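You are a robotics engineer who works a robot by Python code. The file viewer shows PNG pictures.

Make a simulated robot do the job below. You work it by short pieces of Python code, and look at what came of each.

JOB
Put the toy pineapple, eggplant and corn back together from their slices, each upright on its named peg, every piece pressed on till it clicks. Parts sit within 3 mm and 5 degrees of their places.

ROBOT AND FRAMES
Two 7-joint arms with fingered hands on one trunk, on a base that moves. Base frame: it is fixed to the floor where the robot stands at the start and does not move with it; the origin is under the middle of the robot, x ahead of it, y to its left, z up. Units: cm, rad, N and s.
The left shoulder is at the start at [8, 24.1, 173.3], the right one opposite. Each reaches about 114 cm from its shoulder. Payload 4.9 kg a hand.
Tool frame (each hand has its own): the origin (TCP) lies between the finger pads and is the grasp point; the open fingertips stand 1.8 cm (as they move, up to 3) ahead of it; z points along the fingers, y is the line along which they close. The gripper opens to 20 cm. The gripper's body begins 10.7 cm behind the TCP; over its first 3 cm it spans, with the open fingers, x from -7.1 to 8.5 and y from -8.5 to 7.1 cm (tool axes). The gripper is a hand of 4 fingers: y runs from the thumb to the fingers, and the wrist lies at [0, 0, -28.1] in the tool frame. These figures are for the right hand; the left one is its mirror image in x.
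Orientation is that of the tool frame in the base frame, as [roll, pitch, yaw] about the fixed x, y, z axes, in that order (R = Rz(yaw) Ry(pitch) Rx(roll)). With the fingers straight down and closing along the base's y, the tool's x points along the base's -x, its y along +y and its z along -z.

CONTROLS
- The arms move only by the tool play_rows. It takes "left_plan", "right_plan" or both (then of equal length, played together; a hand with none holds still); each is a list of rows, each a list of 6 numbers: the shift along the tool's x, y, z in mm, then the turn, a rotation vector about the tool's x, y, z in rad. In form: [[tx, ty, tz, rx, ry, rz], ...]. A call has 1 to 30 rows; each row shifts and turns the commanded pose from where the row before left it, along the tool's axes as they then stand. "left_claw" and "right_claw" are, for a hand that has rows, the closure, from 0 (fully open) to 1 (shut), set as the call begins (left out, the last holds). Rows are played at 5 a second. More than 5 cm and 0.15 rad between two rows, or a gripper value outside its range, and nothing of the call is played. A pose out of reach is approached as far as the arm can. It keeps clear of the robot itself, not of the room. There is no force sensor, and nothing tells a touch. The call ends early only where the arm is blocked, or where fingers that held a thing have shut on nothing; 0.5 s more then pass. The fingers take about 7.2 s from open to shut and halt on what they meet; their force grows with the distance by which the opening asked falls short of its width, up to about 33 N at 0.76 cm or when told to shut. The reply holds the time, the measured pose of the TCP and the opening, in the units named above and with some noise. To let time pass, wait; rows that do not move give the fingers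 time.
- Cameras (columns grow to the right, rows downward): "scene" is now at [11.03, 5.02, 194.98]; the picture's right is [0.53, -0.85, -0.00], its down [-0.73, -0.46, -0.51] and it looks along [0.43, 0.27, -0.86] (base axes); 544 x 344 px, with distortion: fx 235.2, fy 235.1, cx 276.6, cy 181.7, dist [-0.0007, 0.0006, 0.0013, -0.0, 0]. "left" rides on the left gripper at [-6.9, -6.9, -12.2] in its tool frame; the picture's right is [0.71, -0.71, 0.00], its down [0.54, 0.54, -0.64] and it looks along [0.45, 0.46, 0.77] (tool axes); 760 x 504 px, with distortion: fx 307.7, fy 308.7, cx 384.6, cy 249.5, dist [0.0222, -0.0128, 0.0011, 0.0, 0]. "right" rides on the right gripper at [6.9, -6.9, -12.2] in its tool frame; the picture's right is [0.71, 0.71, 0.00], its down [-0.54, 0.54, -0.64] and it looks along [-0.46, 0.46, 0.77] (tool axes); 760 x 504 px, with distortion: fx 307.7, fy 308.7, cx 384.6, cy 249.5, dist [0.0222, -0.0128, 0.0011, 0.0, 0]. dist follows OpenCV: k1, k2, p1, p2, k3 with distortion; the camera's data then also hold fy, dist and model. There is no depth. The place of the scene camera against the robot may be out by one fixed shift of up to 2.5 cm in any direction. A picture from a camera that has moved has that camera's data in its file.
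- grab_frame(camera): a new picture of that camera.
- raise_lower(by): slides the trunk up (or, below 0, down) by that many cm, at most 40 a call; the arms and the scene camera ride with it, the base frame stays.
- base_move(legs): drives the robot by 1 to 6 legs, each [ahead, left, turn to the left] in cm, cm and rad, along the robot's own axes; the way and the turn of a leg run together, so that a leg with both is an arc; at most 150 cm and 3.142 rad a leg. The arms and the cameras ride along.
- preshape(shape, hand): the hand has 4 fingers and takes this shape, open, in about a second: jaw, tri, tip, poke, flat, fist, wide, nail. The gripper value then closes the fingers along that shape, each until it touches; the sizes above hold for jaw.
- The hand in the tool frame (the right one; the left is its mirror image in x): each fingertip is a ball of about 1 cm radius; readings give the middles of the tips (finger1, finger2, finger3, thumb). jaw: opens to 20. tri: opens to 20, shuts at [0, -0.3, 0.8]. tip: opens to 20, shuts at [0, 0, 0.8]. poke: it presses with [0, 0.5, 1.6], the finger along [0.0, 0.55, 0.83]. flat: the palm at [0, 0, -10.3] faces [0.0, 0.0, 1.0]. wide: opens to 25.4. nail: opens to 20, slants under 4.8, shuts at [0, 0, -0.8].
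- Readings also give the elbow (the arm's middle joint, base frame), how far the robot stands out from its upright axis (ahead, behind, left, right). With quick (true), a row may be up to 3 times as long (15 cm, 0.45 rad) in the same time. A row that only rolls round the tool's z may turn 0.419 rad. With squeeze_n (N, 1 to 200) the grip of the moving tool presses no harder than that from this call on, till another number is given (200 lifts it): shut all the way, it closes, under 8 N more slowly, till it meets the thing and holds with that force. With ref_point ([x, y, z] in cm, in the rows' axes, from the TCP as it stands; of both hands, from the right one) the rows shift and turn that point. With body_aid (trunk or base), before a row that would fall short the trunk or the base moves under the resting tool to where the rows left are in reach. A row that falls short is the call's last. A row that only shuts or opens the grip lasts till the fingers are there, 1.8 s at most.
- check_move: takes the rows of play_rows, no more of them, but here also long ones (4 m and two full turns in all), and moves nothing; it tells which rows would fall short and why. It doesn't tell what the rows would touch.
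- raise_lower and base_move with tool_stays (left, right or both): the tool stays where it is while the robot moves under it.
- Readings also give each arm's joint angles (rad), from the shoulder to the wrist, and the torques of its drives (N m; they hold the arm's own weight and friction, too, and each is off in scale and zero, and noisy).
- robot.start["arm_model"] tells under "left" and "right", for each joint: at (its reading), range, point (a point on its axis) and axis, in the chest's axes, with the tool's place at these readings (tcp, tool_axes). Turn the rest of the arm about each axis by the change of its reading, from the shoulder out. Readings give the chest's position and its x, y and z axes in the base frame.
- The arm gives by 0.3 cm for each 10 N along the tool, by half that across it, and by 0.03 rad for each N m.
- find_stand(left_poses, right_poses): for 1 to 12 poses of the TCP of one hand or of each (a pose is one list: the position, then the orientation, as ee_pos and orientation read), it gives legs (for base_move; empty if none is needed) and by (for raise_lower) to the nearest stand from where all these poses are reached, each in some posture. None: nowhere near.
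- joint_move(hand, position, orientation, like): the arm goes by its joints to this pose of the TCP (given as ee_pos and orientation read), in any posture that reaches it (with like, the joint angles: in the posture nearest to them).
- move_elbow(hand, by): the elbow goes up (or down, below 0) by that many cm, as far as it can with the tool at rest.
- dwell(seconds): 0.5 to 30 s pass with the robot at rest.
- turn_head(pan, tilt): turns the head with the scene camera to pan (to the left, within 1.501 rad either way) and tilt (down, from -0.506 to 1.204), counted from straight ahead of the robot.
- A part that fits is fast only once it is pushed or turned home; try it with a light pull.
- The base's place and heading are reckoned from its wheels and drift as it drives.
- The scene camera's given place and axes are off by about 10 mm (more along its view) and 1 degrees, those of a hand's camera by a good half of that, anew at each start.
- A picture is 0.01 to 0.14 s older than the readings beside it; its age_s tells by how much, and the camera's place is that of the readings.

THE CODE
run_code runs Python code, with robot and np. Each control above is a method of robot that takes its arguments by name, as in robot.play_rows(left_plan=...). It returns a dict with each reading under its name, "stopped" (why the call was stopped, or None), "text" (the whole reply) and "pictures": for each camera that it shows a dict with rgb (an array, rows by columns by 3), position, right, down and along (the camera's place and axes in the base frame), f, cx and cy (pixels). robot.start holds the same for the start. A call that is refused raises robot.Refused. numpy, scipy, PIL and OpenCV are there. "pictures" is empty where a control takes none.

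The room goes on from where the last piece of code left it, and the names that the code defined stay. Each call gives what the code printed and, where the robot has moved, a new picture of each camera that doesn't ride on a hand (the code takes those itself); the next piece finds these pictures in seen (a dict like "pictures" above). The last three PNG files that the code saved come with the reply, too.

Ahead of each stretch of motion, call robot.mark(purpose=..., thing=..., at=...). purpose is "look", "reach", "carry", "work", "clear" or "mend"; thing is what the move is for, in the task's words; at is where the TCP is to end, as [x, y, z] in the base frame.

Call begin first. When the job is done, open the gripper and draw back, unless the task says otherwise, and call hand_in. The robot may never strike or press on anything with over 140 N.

Request:
begin()

```text
The code runs in /workdir/runs/start0.
clock: 0.0
left_ee_pos: [49.76, 58.15, 116.27]
left_orientation: [-3.14, -0.001, 3.141]
left_grip_width: 20.0
left_shape: jaw
left_fingertips: [[-11.04, 0.06, 0.87], [0.0, 10.96, 0.84], [10.93, 0.03, 0.8], [0.01, -11.0, 0.82]]
left_joint angles: [0.6, 0.234, 0.099, 1.778, -0.024, -2.009, 0.864]
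left_joint torques: [0.8, 23.46, -0.23, 12.99, 0.14, -0.12, 0.04]
left_elbow: [19.62, 32.35, 130.98]
right_ee_pos: [49.42, 5.94, 112.26]
right_orientation: [-3.141, -0.001, 3.141]
right_grip_width: 20.01
right_shape: jaw
right_fingertips: [[10.92, 0.06, 0.85], [0.0, 10.9, 0.86], [-10.96, 0.0, 0.83], [0.03, -11.01, 0.86]]
right_joint angles: [-0.532, 0.148, -0.108, 1.785, 0.016, -1.93, -0.925]
right_joint torques: [0.26, 19.95, 0.61, 13.09, -0.08, 0.01, -0.11]
right_elbow: [17.21, -18.43, 129.68]
trunk travel left (down, up): [-75.1, 8.9]
robot x, y, heading: [-0.17, -0.08, 0.003]
stands out: [61.9, 30.0, 70.2, 34.5]
chest position: [0.55, 0.32, 173.47]
chest axes: [[1.0, 0.0, -0.003], [0.0, 1.0, -0.0018], [0.003, 0.0018, 1.0]]
head pan, tilt: [0.56, 1.035]
at 0 s; pictures: scene
```

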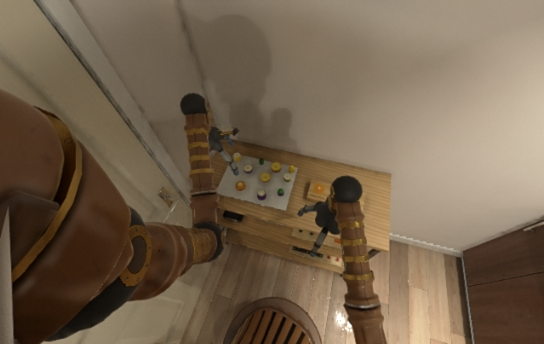

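```python
from PIL import Image
import cv2, os
print(robot.start.keys())
print(robot.start['text'])
print(robot.start['arm_model'])
P={}
for c in ['scene','left','right']:
    r=robot.grab_frame(camera=c)
    p=r['pictures'][c]; P[c]=p
    print(c,{k:v for k,v in p.items() if k!='rgb'})
def save(p,name,s=2,box=None):
    im=Image.fromarray(p['rgb'] if isinstance(p,dict) else p)
    if box: im=im.crop(box)
    im=im.resize((int(im.width*s),int(im.height*s)),Image.BICUBIC); im.save(name)
save(P['scene'],'s.png',6,(190,120,400,290))
save(P['left'],'l.png',2); save(P['right'],'r.png',2)
```

```text
dict_keys(['stopped', 'text', 'clock', 'left_ee_pos', 'left_orientation', 'left_grip_width', 'left_shape', 'left_fingertips', 'left_joint angles', 'left_joint torques', 'left_elbow', 'right_ee_pos', 'right_orientation', 'right_grip_width', 'right_shape', 'right_fingertips', 'right_joint angles', 'right_joint torques', 'right_elbow', 'trunk travel left (down, up)', 'robot x, y, heading', 'stands out', 'chest position', 'chest axes', 'head pan, tilt', 'pictures', 'arm_model'])
clock: 0.0
left_ee_pos: [49.76, 58.15, 116.27]
left_orientation: [-3.14, -0.001, 3.141]
left_grip_width: 20.0
left_shape: jaw
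left_fingertips: [[-11.04, 0.06, 0.87], [0.0, 10.96, 0.84], [10.93, 0.03, 0.8], [0.01, -11.0, 0.82]]
left_joint angles: [0.6, 0.234, 0.099, 1.778, -0.024, -2.009, 0.864]
left_joint torques: [0.8, 23.46, -0.23, 12.99, 0.14, -0.12, 0.04]
left_elbow: [19.62, 32.35, 130.98]
right_ee_pos: [49.42, 5.94, 112.26]
right_orientation: [-3.141, -0.001, 3.141]
right_grip_width: 20.01
right_shape: jaw
right_fingertips: [[10.92, 0.06, 0.85], [0.0, 10.9, 0.86], [-10.96, 0.0, 0.83], [0.03, -11.01, 0.86]]
right_joint angles: [-0.532, 0.148, -0.108, 1.785, 0.016, -1.93, -0.925]
right_joint torques: [0.26, 19.95, 0.61, 13.09, -0.08, 0.01, -0.11]
right_elbow: [17.21, -18.43, 129.68]
trunk travel left (down, up): [-75.1, 8.9]
robot x, y, heading: [-0.17, -0.08, 0.003]
stands out: [61.9, 30.0, 70.2, 34.5]
chest position: [0.55, 0.32, 173.47]
chest axes: [[1.0, 0.0, -0.003], [0.0, 1.0, -0.0018], [0.003, 0.0018, 1.0]]
head pan, tilt: [0.56, 1.035]
{'left': {'at': [0.59987, 0.23353, 0.09983, 1.77867, -0.02478, -2.00905, 0.86324], 'range': [[-1.8675, 1.8675], [-1.15192, 2.16421], [-2.56563, 2.56563], [0.03491, 2.56563], [-2.86234, 2.86234], [-2.00713, 2.00713], [-3.00197, 3.00197]], 'point': [[7.45, 23.77, 11.11], [7.48, 23.79, 0.08], [10.08, 25.56, -12.96], [19.23, 32.31, -42.42], [29.71, 41.14, -40.49], [48.96, 57.63, -28.44], [49.0, 57.65, -35.44]], 'axis': [[-0.003, -0.0018, 1.0], [0.5646, -0.8254, 0.0002], [-0.194, -0.1324, 0.972], [0.6417, -0.7666, 0.0236], [-0.686, -0.5875, -0.4292], [0.65, -0.7599, 0.0012], [-0.0049, -0.0026, 1.0]], 'slides': [False, False, False, False, False, False, False], 'tcp': [49.1, 57.71, -56.51], 'tool_axes': [[-1.0, 0.0, -0.0049], [-0.0001, 1.0, 0.0026], [0.0049, 0.0026, -1.0]]}, 'right': {'at': [-0.53285, 0.14783, -0.10751, 1.78582, 0.01641, -1.93068, -0.92572],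 'range': [[-1.8675, 1.8675], [-1.15192, 2.16421], [-2.56563, 2.56563], [0.03491, 2.56563], [-2.86234, 2.86234], [-2.00713, 2.00713], [-3.00197, 3.00197]], 'point': [[7.45, -24.42, 11.02], [7.48, -24.4, -0.01], [9.22, -23.37, -13.27], [16.57, -18.53, -43.59], [27.65, -10.27, -42.74], [48.59, 5.5, -32.71], [48.62, 5.52, -39.71]], 'axis': [[0.003, 0.0018, -1.0], [0.5081, -0.8613, 0.0], [0.1299, 0.0766, -0.9886], [0.5966, -0.8024, 0.0162], [0.746, 0.5619, 0.3574], [0.6013, -0.799, 0.0009], [0.005, 0.0026, -1.0]], 'slides': [False, False, False, False, False, False, False], 'tcp': [48.73, 5.57, -60.78], 'tool_axes': [[-1.0, 0.0, -0.005], [0.0, 1.0, 0.0026], [0.005, 0.0026, -1.0]]}}
scene {'position': array([ 11.03,   5.02, 194.98]), 'right': array([ 5.313e-01, -8.472e-01, -1.000e-04]), 'down': array([-0.7301, -0.4578, -0.5074]), 'along': array([ 0.4298,  0.2696, -0.8617]), 'f': 235.2, 'cx': 276.6, 'cy': 181.7, 'fy': 235.1, 'dist': array([-0.0007,  0.0006,  0.0013, -0.    ,  0.    ]), 'model': 'radial', 'age_s': 0.021}
left {'position': array([ 56.65,  51.26, 128.46]), 'right': array([-7.071e-01, -7.071e-01,  7.000e-04]), 'down': array([-0.5418,  0.5425,  0.6421]), 'along': array([-0.4545,  0.4536, -0.7666]), 'f': 307.7, 'cx': 384.6, 'cy': 249.5, 'fy': 308.7, 'dist': array([ 0.0222, -0.0128,  0.0011,  0.    ,  0.    ]), 'model': 'radial', 'age_s': 0.018}
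right {'position': array([ 42.41,  -0.83, 124.5 ]), 'right': array([-7.063e-01,  7.079e-01,  2.000e-04]), 'down': array([0.5434, 0.5419, 0.6412]), 'along': array([ 0.4538,  0.453 , -0.7674]), 'f': 307.7, 'cx': 384.6, 'cy': 249.5, 'fy': 308.7, 'dist': array([ 0.0222, -0.0128,  0.0011,  0.    ,  0.    ]), 'model': 'radial', 'age_s': 0.023}
at 0 s; pictures: s.png, l.png, r.png
```

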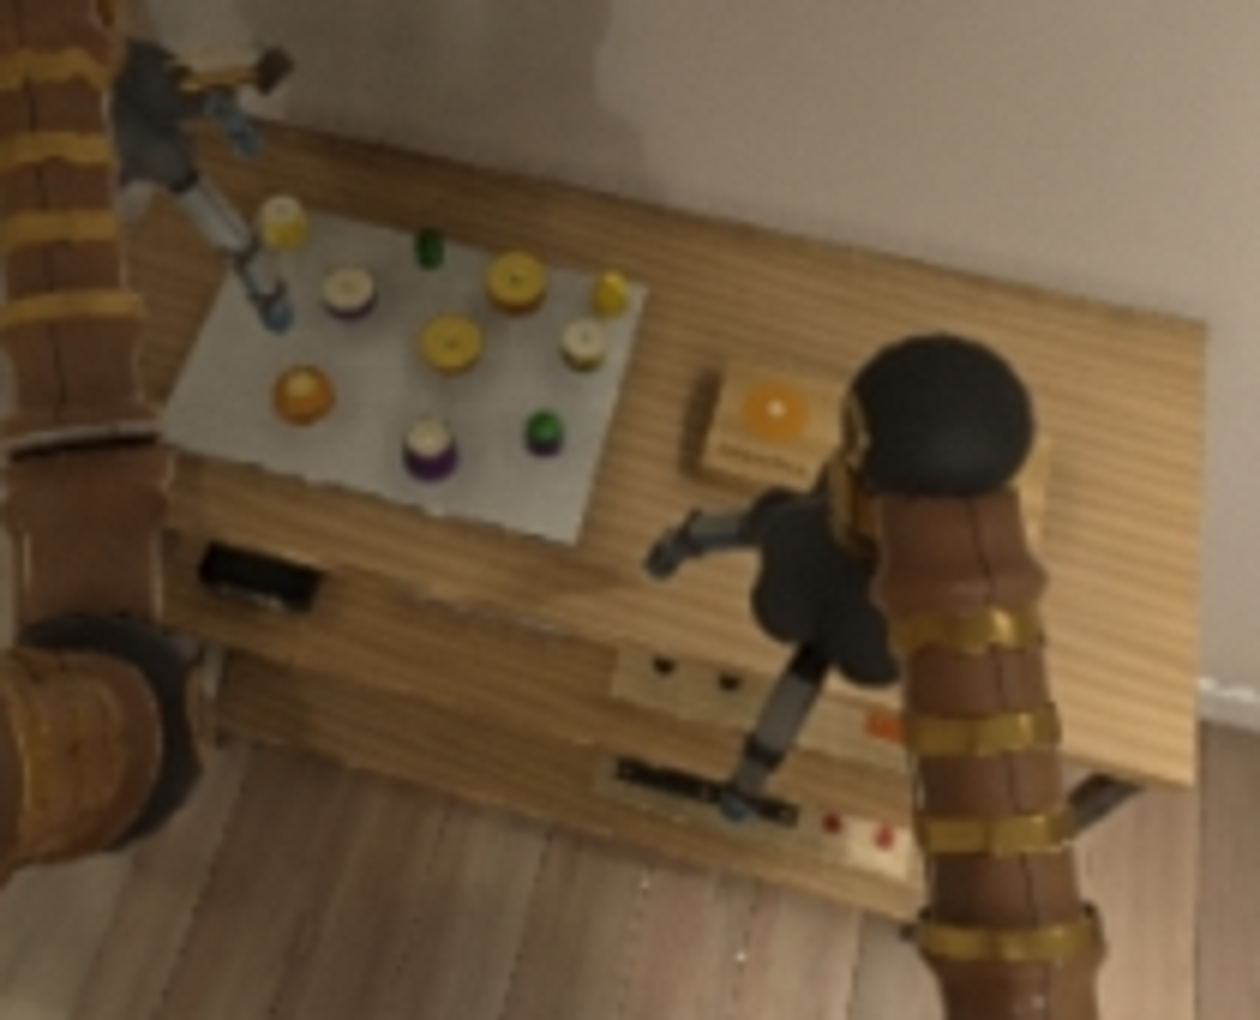

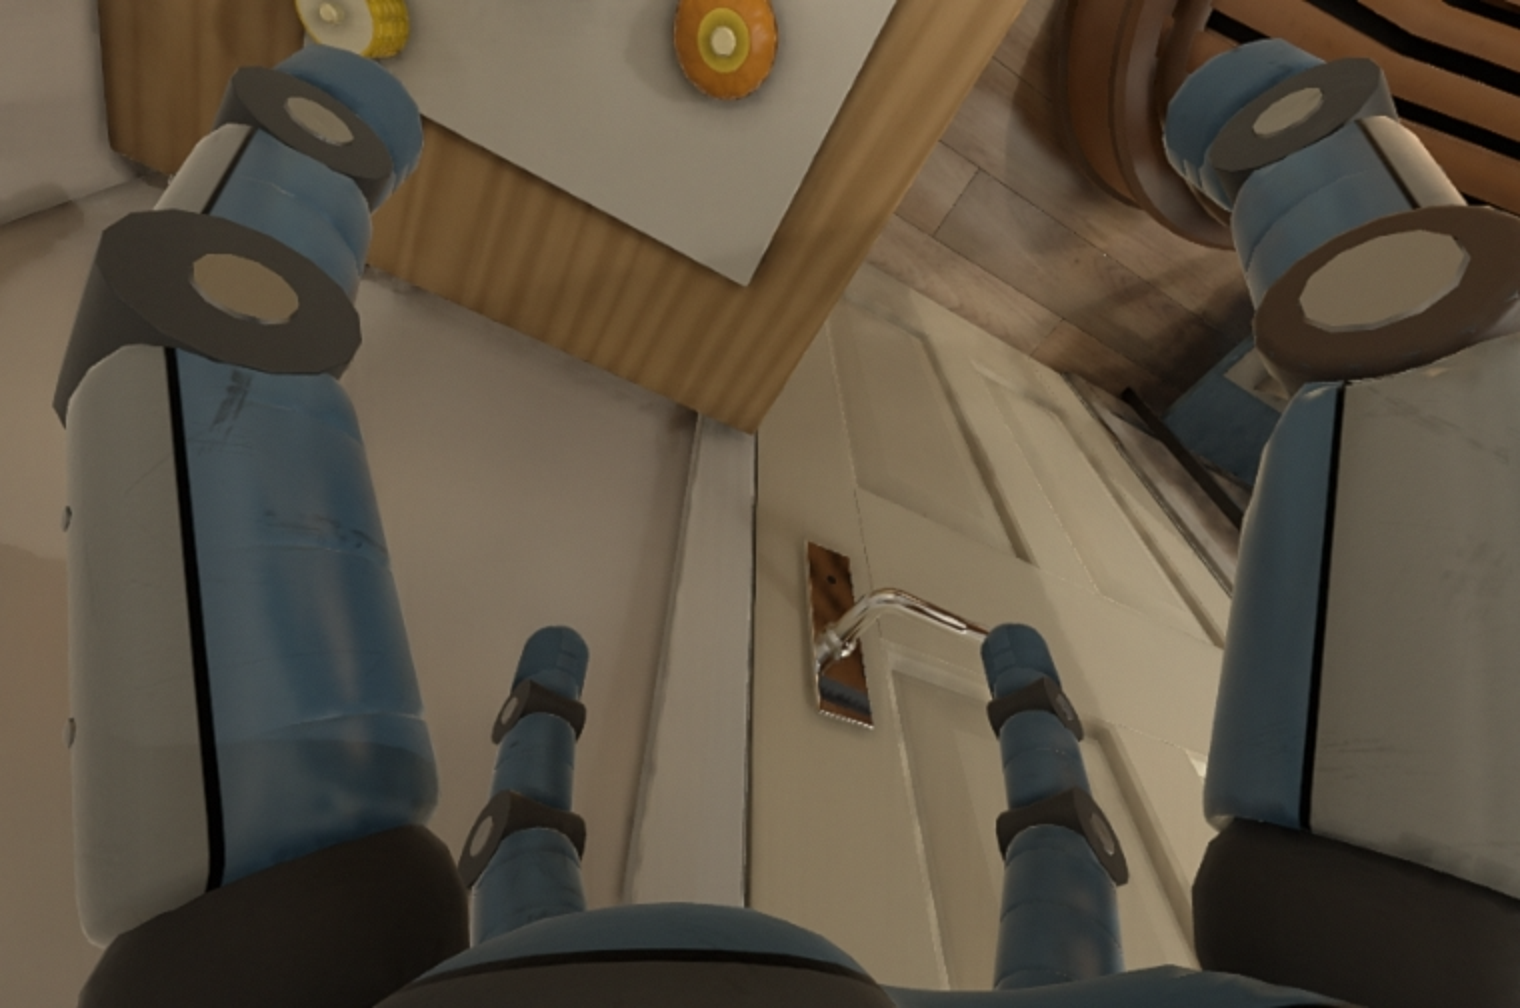

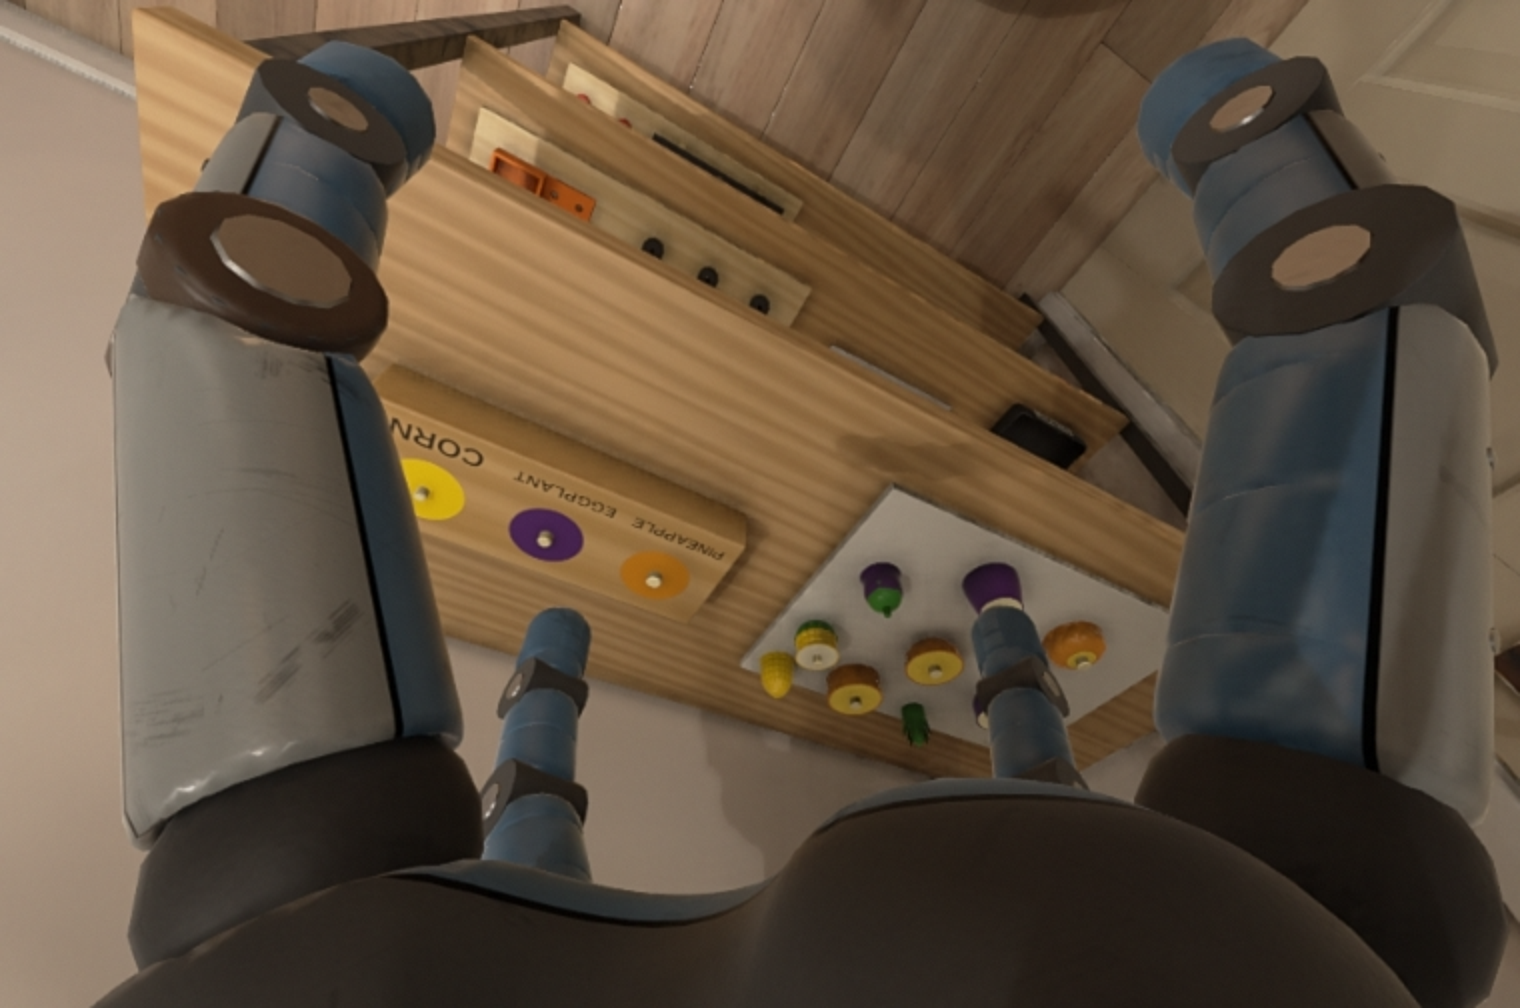

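```python
from scipy.spatial.transform import Rotation as Rot
from scipy.optimize import least_squares
def grab(c,n=4):
    ps=[robot.grab_frame(camera=c) for i in range(n)]
    p=dict(ps[0]['pictures'][c])
    p['rgb']=np.mean([q['pictures'][c]['rgb'].astype(float) for q in ps],0).round().astype(np.uint8)
    for k in ['position','right','down','along']:
        p[k]=np.mean([q['pictures'][c][k] for q in ps],0)
    p['rd']=ps[-1]
    return p
def KD(p): return np.array([[p['f'],0,p['cx']],[0,p['fy'],p['cy']],[0,0,1.]]),np.array(p['dist'],float)
def Rc(p): return np.stack([p['right'],p['down'],p['along']],1)
def ray(p,uv):
    K,D=KD(p); n=cv2.undistortPoints(np.array([[uv]],float),K,D)[0,0]
    d=Rc(p)@np.array([n[0],n[1],1]); return d/np.linalg.norm(d)
def proj(p,X):
    K,D=KD(p); X=np.atleast_2d(X).astype(float)
    Y=(X-p['position'])@Rc(p)
    return cv2.projectPoints(Y,np.zeros(3),np.zeros(3),K,D)[0][:,0]
def onz(p,uv,z):
    d=ray(p,uv); return p['position']+d*(z-p['position'][2])/d[2]
def tri(obs):
    A=np.zeros((3,3));b=np.zeros(3)
    for p,uv in obs:
        d=ray(p,uv);M=np.eye(3)-np.outer(d,d);A+=M;b+=M@p['position']
    X=np.linalg.solve(A,b)
    return X,[np.round(proj(p,X)[0]-uv,1) for p,uv in obs]
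from PIL import ImageDraw
def zoom(p,name,box,s=6,step=10,pts=None):
    im=Image.fromarray(p['rgb']).crop(box); im=im.resize((int(im.width*s),int(im.height*s)),Image.BICUBIC)
    d=ImageDraw.Draw(im)
    for u in range((box[0]//step+1)*step,box[2],step):
        x=(u-box[0]+.5)*s; d.line([(x,0),(x,8)],fill='red'); d.text((x+2,8),str(u),fill='red')
    for v in range((box[1]//step+1)*step,box[3],step):
        y=(v-box[1]+.5)*s; d.line([(0,y),(8,y)],fill='red'); d.text((10,y-5),str(v),fill='red')
    if pts is not None:
        for u,v in pts:
            x=(u-box[0]+.5)*s;y=(v-box[1]+.5)*s; d.ellipse([x-1.2,y-1.2,x+1.2,y+1.2],fill='cyan')
    im.save(name)
S0=grab('scene',8);L0=grab('left',8);R0=grab('right',8)
print(S0['rd']['clock'])
zoom(R0,'r.png',(360,230,600,400),6)
zoom(R0,'r2.png',(180,170,400,330),6)
zoom(S0,'s.png',(210,140,340,220),11)
```

```text
Traceback (most recent call last):
  File "code2", line 42, in <module>
    print(S0['rd']['clock'])
          ~~~~~~~~^^^^^^^^^
KeyError: 'clock'
at 0 s; pictures: none, as the robot has not moved
```

```python
print(S0['rd'].keys(), S0['rd']['text'])
zoom(R0,'r.png',(360,230,600,400),6)
zoom(R0,'r2.png',(180,170,400,330),6)
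zoom(S0,'s.png',(210,140,340,220),11)
```

```text
dict_keys(['stopped', 'text', 'taken', 'pictures']) taken
at 0 s; pictures: r.png, r2.png, s.png
```

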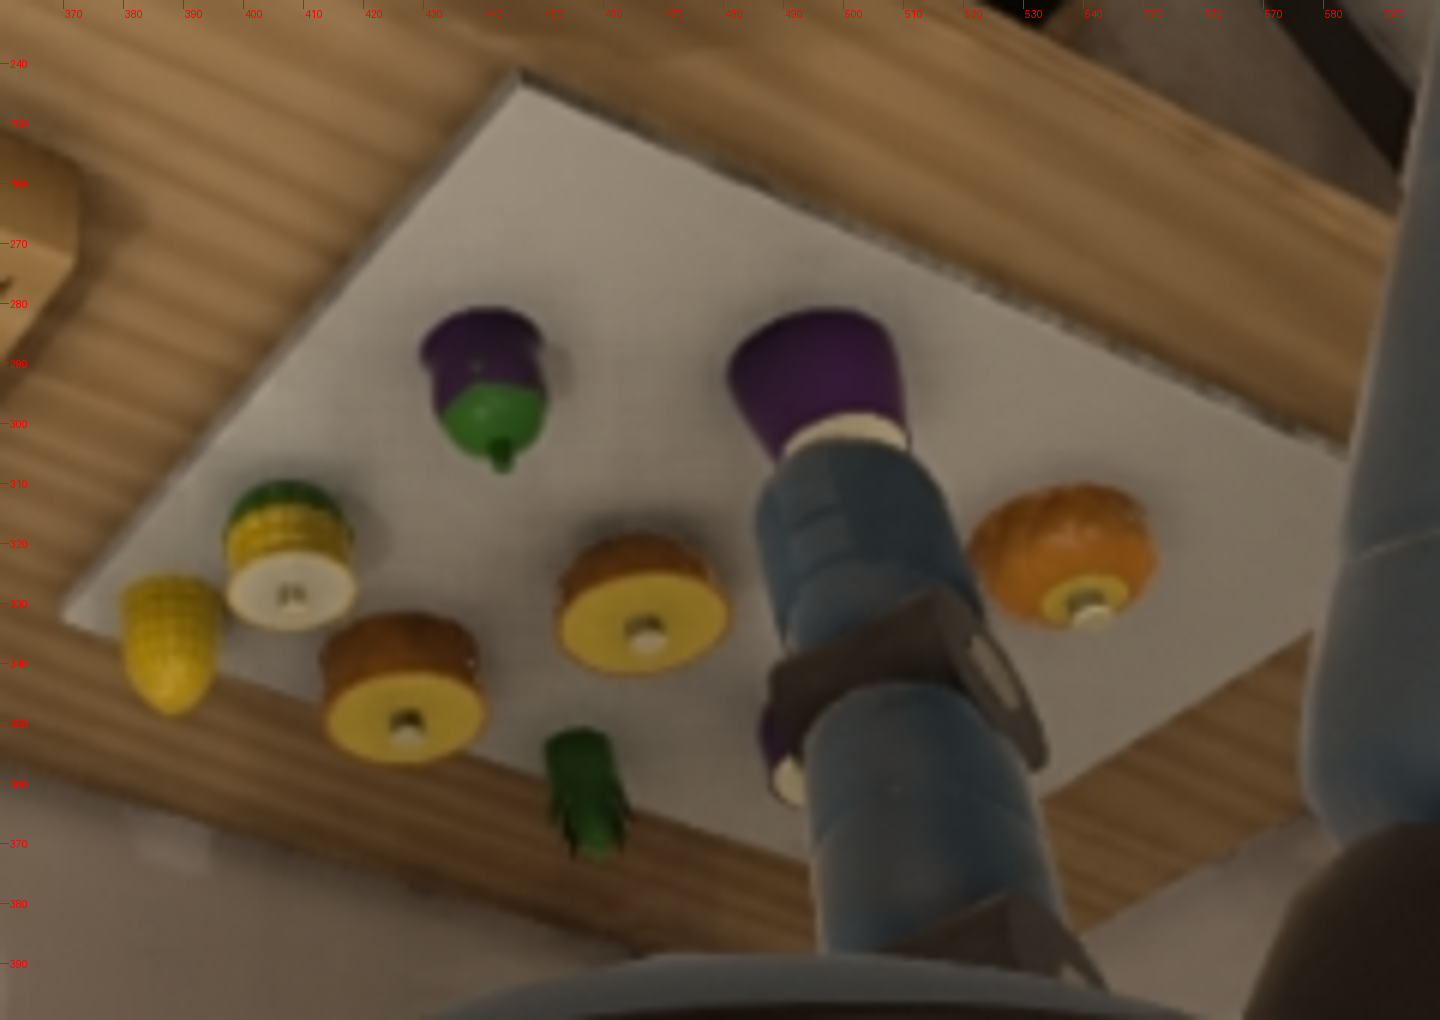

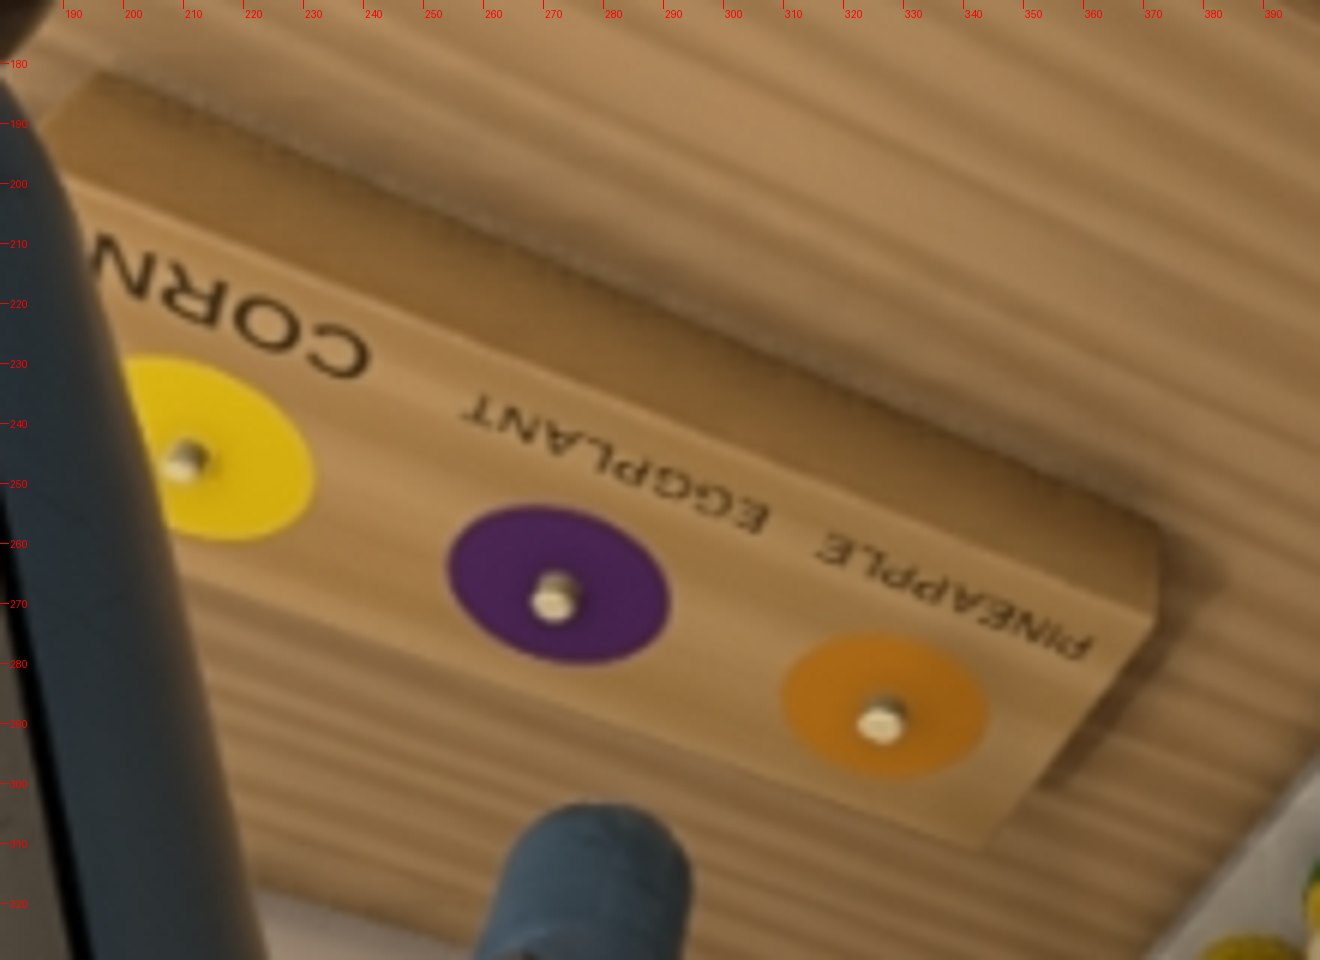

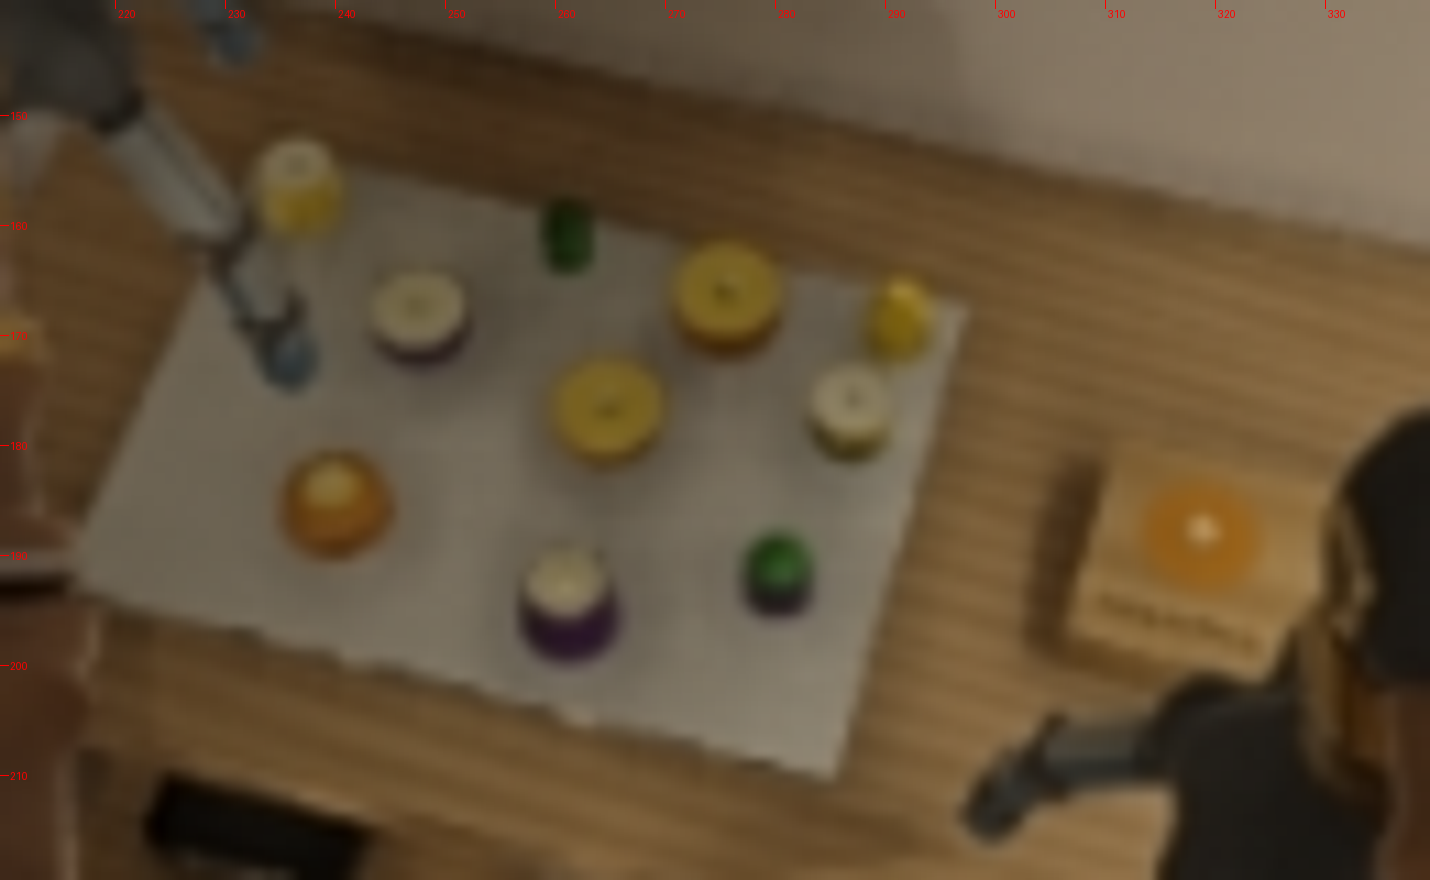

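```python
zoom(L0,'l.png',(130,0,460,170),4.5)
pairs={'matFR':((285.3,210.2),(446,243)),'matBR':((297.5,167.5),(369.8,332)),
'pegP':((318.7,187.5),(326,290.2)),'P3':((239.8,183),(541.3,332)),'P1':((264.8,176),(467.3,335.7)),'P2':((275.6,165.3),(427.3,352)),
'C1':((286.8,175.6),(408,330.5)),'E3':((280.3,189),(443,307)),'C3':((291.5,165.5),(388,346.5)),'P4':((261,158.5),(458.5,369.5)),'boardFL':((306.8,196.5),(371.5,272.5))}
for k,(a,b) in pairs.items():
    X,e=tri([(S0,a),(R0,b)]);print(k,X.round(2),e)
print(tri([(L0,(361,20)),(R0,(541.3,332))]))
print(tri([(L0,(361,20)),(S0,(239.8,183))]))
print(tri([(L0,(373,142.5)),(S0,(215,192.5))]))
```

```text
matFR [54.97 26.49 87.25] [array([ 1.7, -3. ]), array([ 7.6, -8.4])]
matBR [78.62 32.83 89.07] [array([ 1.8, -1.1]), array([ 5.6, -2.6])]
pegP [70.19 16.67 94.6 ] [array([ 2. , -0.9]), array([ 7.3, -2.2])]
P3 [54.64 54.03 89.57] [array([ 1.7, -2.8]), array([ 6.7, -6.5])]
P1 [64.68 44.78 90.27] [array([ 2. , -2.3]), array([ 6.9, -5.4])]
P2 [72.94 43.12 90.92] [array([ 2.2, -1.9]), array([ 6.8, -4.3])]
C1 [69.95 34.3  91.99] [array([ 2.4, -1.9]), array([ 7.8, -4.7])]
E3 [61.55 33.24 92.09] [array([ 2.2, -2.5]), array([ 8.3, -6.5])]
C3 [76.29 35.41 92.  ] [array([ 1.9, -1.3]), array([ 6. , -3.1])]
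P4 [72.49 52.38 90.98] [array([ 2. , -1.9]), array([ 6.1, -4.2])]
boardFL [63.99 19.68 92.91] [array([ 2.1, -1.7]), array([ 7.9, -4.5])]
(array([56.51369937, 54.61304958, 89.79664224]), [array([0.8, 1.4]), array([-0.8,  0.2])])
(array([55.94883141, 55.86821947, 83.34428271]), [array([ 0.2, 10.6]), array([ 1.8, -0.3])])
(array([44.63807703, 66.00189949, 79.64993333]), [array([-0.6,  2. ]), array([0.6, 0.2])])
at 0 s; pictures: l.png
```

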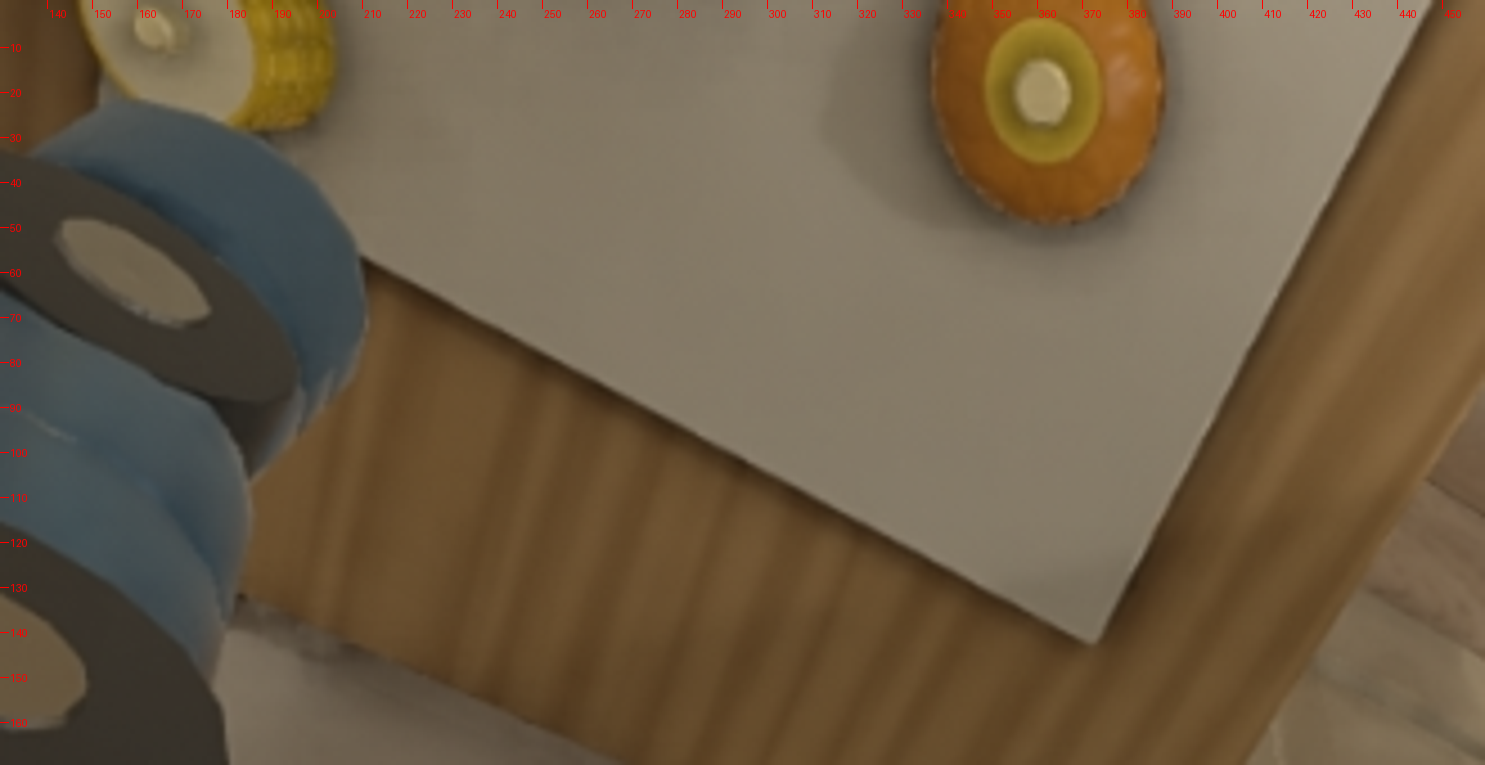

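```python
def adj(p,x):
    q=dict(p); R=Rot.from_rotvec(x[3:6]).as_matrix()@Rc(p)
    q['position']=p['position']+x[:3]; q['right'],q['down'],q['along']=R.T; return q
obs={k:{'S':a,'R':b} for k,(a,b) in pairs.items()}
obs['P3']['L']=(361,20)
obs['matFL']={'S':(215,192.5),'L':(373,142.5)}
obs['C2']={'S':(236.3,153.8),'L':(163,6)}
obs['tabFR']={'S':(389,250.5),'R':(67.5,3)}
names=list(obs); C0={'S':S0,'L':L0,'R':R0}
X0=np.array([tri([(C0[c],uv) for c,uv in obs[k].items()])[0] for k in names])
def res(x):
    C={c:adj(C0[c],x[6*i:6*i+6]) for i,c in enumerate('SLR')}
    X=dict(zip(names,x[18:].reshape(-1,3))); r=[]
    for k in names:
        for c,uv in obs[k].items(): r+=list((proj(C[c],X[k])[0]-uv)/0.6)
    r+=list(x[0:3]/1.5)+list(x[3:6]/0.012)+list(x[6:9]/.4)+list(x[9:12]/.007)+list(x[12:15]/.4)+list(x[15:18]/.007)
    r+=[(X['matFR'][2]-X['matBR'][2])/.05,(X['matFR'][2]-X['matFL'][2])/.05,(X['matFR'][2]-.3-X['tabFR'][2])/.2]
    return np.array(r)
s=least_squares(res,np.r_[np.zeros(18),X0.ravel()])
print(s.cost,s.x[:18].reshape(3,6).round(3))
X=dict(zip(names,s.x[18:].reshape(-1,3)))
for k in X: print(k,X[k].round(1))
Sa,La,Ra=[adj(C0[c],s.x[6*i:6*i+6]) for i,c in enumerate('SLR')]
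zm=X['matFR'][2]; zp=X['pegP'][2]
print('pegE',onz(Ra,(271.5,270),zp),'pegC',onz(Ra,(209.5,247),zp))
print('E1',onz(Sa,(247.5,167),zm+3),'E2',onz(Sa,(261,192.5),zm+4))
print('tabBR',onz(Sa,(391,173.5),zm),'tabBL',onz(La,(55,75),zm),'tabFL',onz(La,(378,217),zm))
```

```text
4.771430905425699 [[ 2.113e+00  2.160e-01 -5.790e-01  7.000e-03 -1.300e-02 -4.000e-03]
 [-7.800e-02  1.630e-01 -9.200e-02  2.000e-03  0.000e+00  1.000e-03]
 [-7.300e-02 -1.790e-01  1.330e-01 -6.000e-03 -0.000e+00 -1.000e-03]]
matFR [57.2 27.5 85.9]
matBR [83.2 35.1 85.9]
pegP [75.8 18.5 89.8]
P3 [56.6 54.8 89.2]
P1 [67.3 46.3 89.1]
P2 [76.3 45.  89.2]
C1 [73.6 36.2 89.8]
E3 [64.3 34.7 90.6]
C3 [80.3 37.5 89.6]
P4 [75.4 54.2 89.7]
boardFL [68.1 21.5 89.2]
matFL [46.3 64.  85.9]
C2 [71.2 67.9 89.3]
tabFR [ 65.2 -23.   85.6]
pegE [78.21847864  9.73543695 89.82809952] pegC [80.56298206  0.90067847 89.82809952]
E1 [67.23899342 57.54149056 88.94234048] E2 [57.53617004 42.09292176 89.94234048]
tabBR [107.1109075  -10.71466532  85.94234048] tabBL [79.3205569  85.39536803 85.94234048] tabFL [37.09432774 72.4290014  85.94234048]
at 0 s; pictures: none, as the robot has not moved
```

```python
yaw=np.pi-np.radians(28.4)
poses=[[80.6,0.9,91,np.pi,0,yaw],[71.2,67.9,88.5,np.pi,0,yaw],[57.5,42,103,np.pi,0,yaw],[75.8,18.5,106,np.pi,0,yaw],[80.3,37.5,88.5,np.pi,0,yaw]]
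print(robot.find_stand(left_poses=poses)['text'])
for z in (10,20,30): print(onz(Sa,(272,297),z), onz(Sa,(305,312),z))
A=np.array([np.r_[(p:=robot.grab_frame(camera='left')['pictures']['left'])['position'],p['along'],p['right']] for i in range(10)])
print(A.mean(0),A.std(0))
```

```text
legs: [[15.0, 0.0, 0.0]]
by: -40.0
[25.81127363 16.84741382 10.        ] [29.9582258  -7.33881773 10.        ]
[25.12428763 16.21772228 20.        ] [29.04635212 -6.65689894 20.        ]
[24.43730163 15.58803074 30.        ] [28.13447845 -5.97498015 30.        ]
[ 5.6650e+01  5.1260e+01  1.2846e+02 -4.5450e-01  4.5360e-01 -7.6660e-01
 -7.0710e-01 -7.0710e-01  7.0000e-04] [7.10542736e-15 7.10542736e-15 0.00000000e+00 0.00000000e+00
 1.11022302e-16 1.11022302e-16 1.11022302e-16 1.11022302e-16
 0.00000000e+00]
at 0 s; pictures: scene
```

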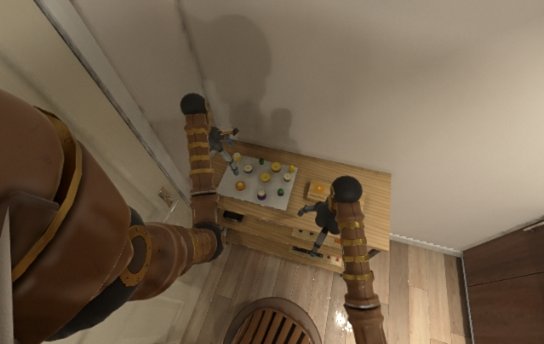

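```python
AM=robot.start['arm_model']
def fk(hand,q,full=False):
    m=AM[hand]; R=np.eye(3);t=np.zeros(3);pts=[];axs=[]
    for i in range(7):
        a=np.array(m['axis'][i]);a=a/np.linalg.norm(a);p=np.array(m['point'][i])
        pts.append(R@p+t);axs.append(R@a)
        Ri=Rot.from_rotvec(a*(q[i]-m['at'][i])).as_matrix()
        t=t+R@(p-Ri@p);R=R@Ri
    tcp=R@np.array(m['tcp'])+t;Rt=R@np.array(m['tool_axes']).T
    return (tcp,Rt,np.array(pts),np.array(axs)) if full else (tcp,Rt)
def ik(hand,p,Rt,q0):
    rg=np.array(AM[hand]['range']); q0=np.clip(q0,rg[:,0]+.02,rg[:,1]-.02)
    def r(q):
        a,b=fk(hand,q);return np.r_[a-p,30*Rot.from_matrix(b@Rt.T).as_rotvec(),.05*(q-q0)]
    s=least_squares(r,q0,bounds=(rg[:,0],rg[:,1]));return s.x,np.linalg.norm(s.fun[:6])
def Rdown(dyaw): return Rot.from_euler('xyz',[np.pi,0,np.pi+np.radians(dyaw)]).as_matrix()
for dx,dy,dz in [(15,0,0),(15,2,-10),(15,2,-15),(12,2,-20)]:
    print(dx,dy,dz)
    ch=np.array([.55+dx,.32+dy,173.47+dz])
    for ps in poses:
        q,e=ik('left',np.array(ps[:3])-ch,Rdown(-28.4),np.array(AM['left']['at']))
        print('  ',ps[:3],q.round(2),round(e,2),(fk('left',q,True)[2][3]+ch).round(0))
```

```text
15 0 0
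   [80.6, 0.9, 91] [-0.32  0.47 -0.13  0.79  0.07 -1.26  1.49] 0.0 [ 46.  16. 136.]
   [71.2, 67.9, 88.5] [ 0.73  0.75  0.04  0.2  -0.03 -0.95  0.33] 0.1 [ 48.  47. 144.]
   [57.5, 42, 103] [ 0.48 -0.15  0.    1.88  0.   -1.73  0.6 ] 0.0 [ 21.  23. 129.]
   [75.8, 18.5, 106] [ 0.11  0.17 -0.25  1.59  0.05 -1.76  1.22] 0.0 [ 35.  24. 130.]
   [80.3, 37.5, 88.5] [ 0.26  0.39 -0.06  0.84  0.03 -1.24  0.86] 0.0 [ 44.  29. 134.]
15 2 -10
   [80.6, 0.9, 91] [-0.29  0.41 -0.2   1.13  0.08 -1.54  1.55] 0.0 [ 44.  19. 124.]
   [71.2, 67.9, 88.5] [ 0.7   0.45  0.02  1.01 -0.01 -1.46  0.35] 0.0 [ 41.  41. 125.]
   [57.5, 42, 103] [ 0.46 -0.13 -0.02  2.1  -0.   -1.97  0.64] 0.0 [ 22.  25. 119.]
   [75.8, 18.5, 106] [ 0.06  0.23 -0.24  1.77  0.06 -1.99  1.27] 0.0 [ 37.  26. 121.]
   [80.3, 37.5, 88.5] [ 0.27  0.3  -0.1   1.23  0.03 -1.54  0.9 ] 0.0 [ 40.  30. 122.]
15 2 -15
   [80.6, 0.9, 91] [-0.27  0.41 -0.22  1.27  0.09 -1.67  1.55] 0.0 [ 44.  20. 119.]
   [71.2, 67.9, 88.5] [ 0.7   0.43  0.02  1.17 -0.01 -1.6   0.35] 0.0 [ 40.  41. 120.]
   [57.5, 42, 103] [ 1.87 -0.38 -1.19  2.2  -0.4  -2.01  0.19] 0.37 [ 31.  13. 117.]
   [75.8, 18.5, 106] [ 0.74  0.49 -1.15  1.84  0.5  -2.01  1.66] 0.0 [ 42.  38. 120.]
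   [80.3, 37.5, 88.5] [ 0.28  0.29 -0.11  1.37  0.03 -1.66  0.91] 0.0 [ 39.  30. 117.]
12 2 -20
   [80.6, 0.9, 91] [-0.28  0.48 -0.18  1.27  0.09 -1.75  1.53] 0.0 [ 43.  19. 116.]
   [71.2, 67.9, 88.5] [ 0.68  0.48  0.01  1.2  -0.   -1.69  0.39] 0.0 [ 39.  42. 116.]
   [57.5, 42, 103] [ 1.87 -0.39 -1.27  2.26 -0.43 -2.01  0.23] 3.5 [ 29.  12. 112.]
   [75.8, 18.5, 106] [ 0.7   0.67 -1.17  1.81  0.69 -2.01  1.79] 0.0 [ 45.  42. 120.]
   [80.3, 37.5, 88.5] [ 0.26  0.37 -0.1   1.38  0.04 -1.75  0.92] 0.0 [ 39.  31. 113.]
at 0 s; pictures: none, as the robot has not moved
```

```python
robot.mark(purpose='reach',thing='bottom slice of the pineapple',at=[65.8,61.1,110.3])
r=robot.base_move(legs=[[16,3,0]]); print(r['text'])
r=robot.raise_lower(by=-6); print(r['text'])
last=r
def grab(c):
    return dict(robot.grab_frame(camera=c)['pictures'][c])
L1=grab('left');R1=grab('right');S1=grab('scene')
print(np.abs(grab('left')['rgb'].astype(int)-L1['rgb']).mean())
save(L1,'l.png',2);save(R1,'r.png',2)
```

```text
clock: 2.2
left_ee_pos: [65.73, 61.29, 116.19]
left_orientation: [-3.14, -0.003, -3.14]
left_grip_width: 20.0
left_shape: jaw
left_fingertips: [[-11.04, 0.06, 0.87], [0.0, 10.96, 0.84], [10.93, 0.03, 0.8], [0.01, -11.0, 0.82]]
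left_joint angles: [0.6, 0.236, 0.099, 1.777, -0.026, -2.011, 0.864]
left_joint torques: [0.77, 23.4, 0.12, 13.17, 0.13, -0.2, -0.14]
left_elbow: [35.68, 35.53, 130.88]
right_ee_pos: [65.56, 9.14, 112.12]
right_orientation: [-3.141, -0.003, -3.14]
right_grip_width: 20.01
right_shape: jaw
right_fingertips: [[10.92, 0.06, 0.85], [0.0, 10.9, 0.86], [-10.96, 0.0, 0.83], [0.03, -11.01, 0.86]]
right_joint angles: [-0.532, 0.15, -0.108, 1.784, 0.017, -1.932, -0.925]
right_joint torques: [0.0, 19.31, -0.22, 13.53, -0.15, -0.06, 0.01]
right_elbow: [33.03, -15.41, 129.59]
trunk travel left (down, up): [-75.1, 8.9]
robot x, y, heading: [15.91, 3.09, -0.001]
stands out: [62.0, 30.0, 70.2, 34.4]
chest position: [16.62, 3.33, 173.23]
chest axes: [[1.0, 0.002, -0.0041], [-0.002, 1.0, -0.002], [0.0041, 0.002, 1.0]]
head pan, tilt: [0.56, 1.035]
clock: 3.5
left_ee_pos: [65.68, 61.32, 110.31]
left_orientation: [-3.14, -0.001, -3.14]
left_grip_width: 20.0
left_shape: jaw
left_fingertips: [[-11.04, 0.06, 0.87], [0.0, 10.96, 0.84], [10.93, 0.03, 0.8], [0.01, -11.0, 0.82]]
left_joint angles: [0.599, 0.236, 0.099, 1.777, -0.024, -2.011, 0.864]
left_joint torques: [0.68, 23.48, -0.2, 12.95, 0.1, -0.11, -0.09]
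left_elbow: [35.53, 35.65, 125.02]
right_ee_pos: [65.41, 9.14, 106.24]
right_orientation: [-3.141, -0.001, -3.14]
right_grip_width: 20.01
right_shape: jaw
right_fingertips: [[10.92, 0.06, 0.85], [0.0, 10.9, 0.86], [-10.96, 0.0, 0.83], [0.03, -11.01, 0.86]]
right_joint angles: [-0.525, 0.152, -0.115, 1.782, 0.017, -1.93, -0.925]
right_joint torques: [0.05, 19.78, 1.01, 12.82, -0.09, 0.25, -0.19]
right_elbow: [32.9, -15.17, 123.67]
trunk travel left (down, up): [-69.1, 14.9]
robot x, y, heading: [15.89, 3.09, -0.001]
stands out: [61.9, 30.0, 70.1, 34.5]
chest position: [16.46, 3.29, 167.38]
chest axes: [[1.0, 0.0021, -0.003], [-0.0021, 1.0, -0.0018], [0.003, 0.0018, 1.0]]
head pan, tilt: [0.56, 1.035]
4.2904857630186575
at 4 s; pictures: scene, l.png, r.png
```

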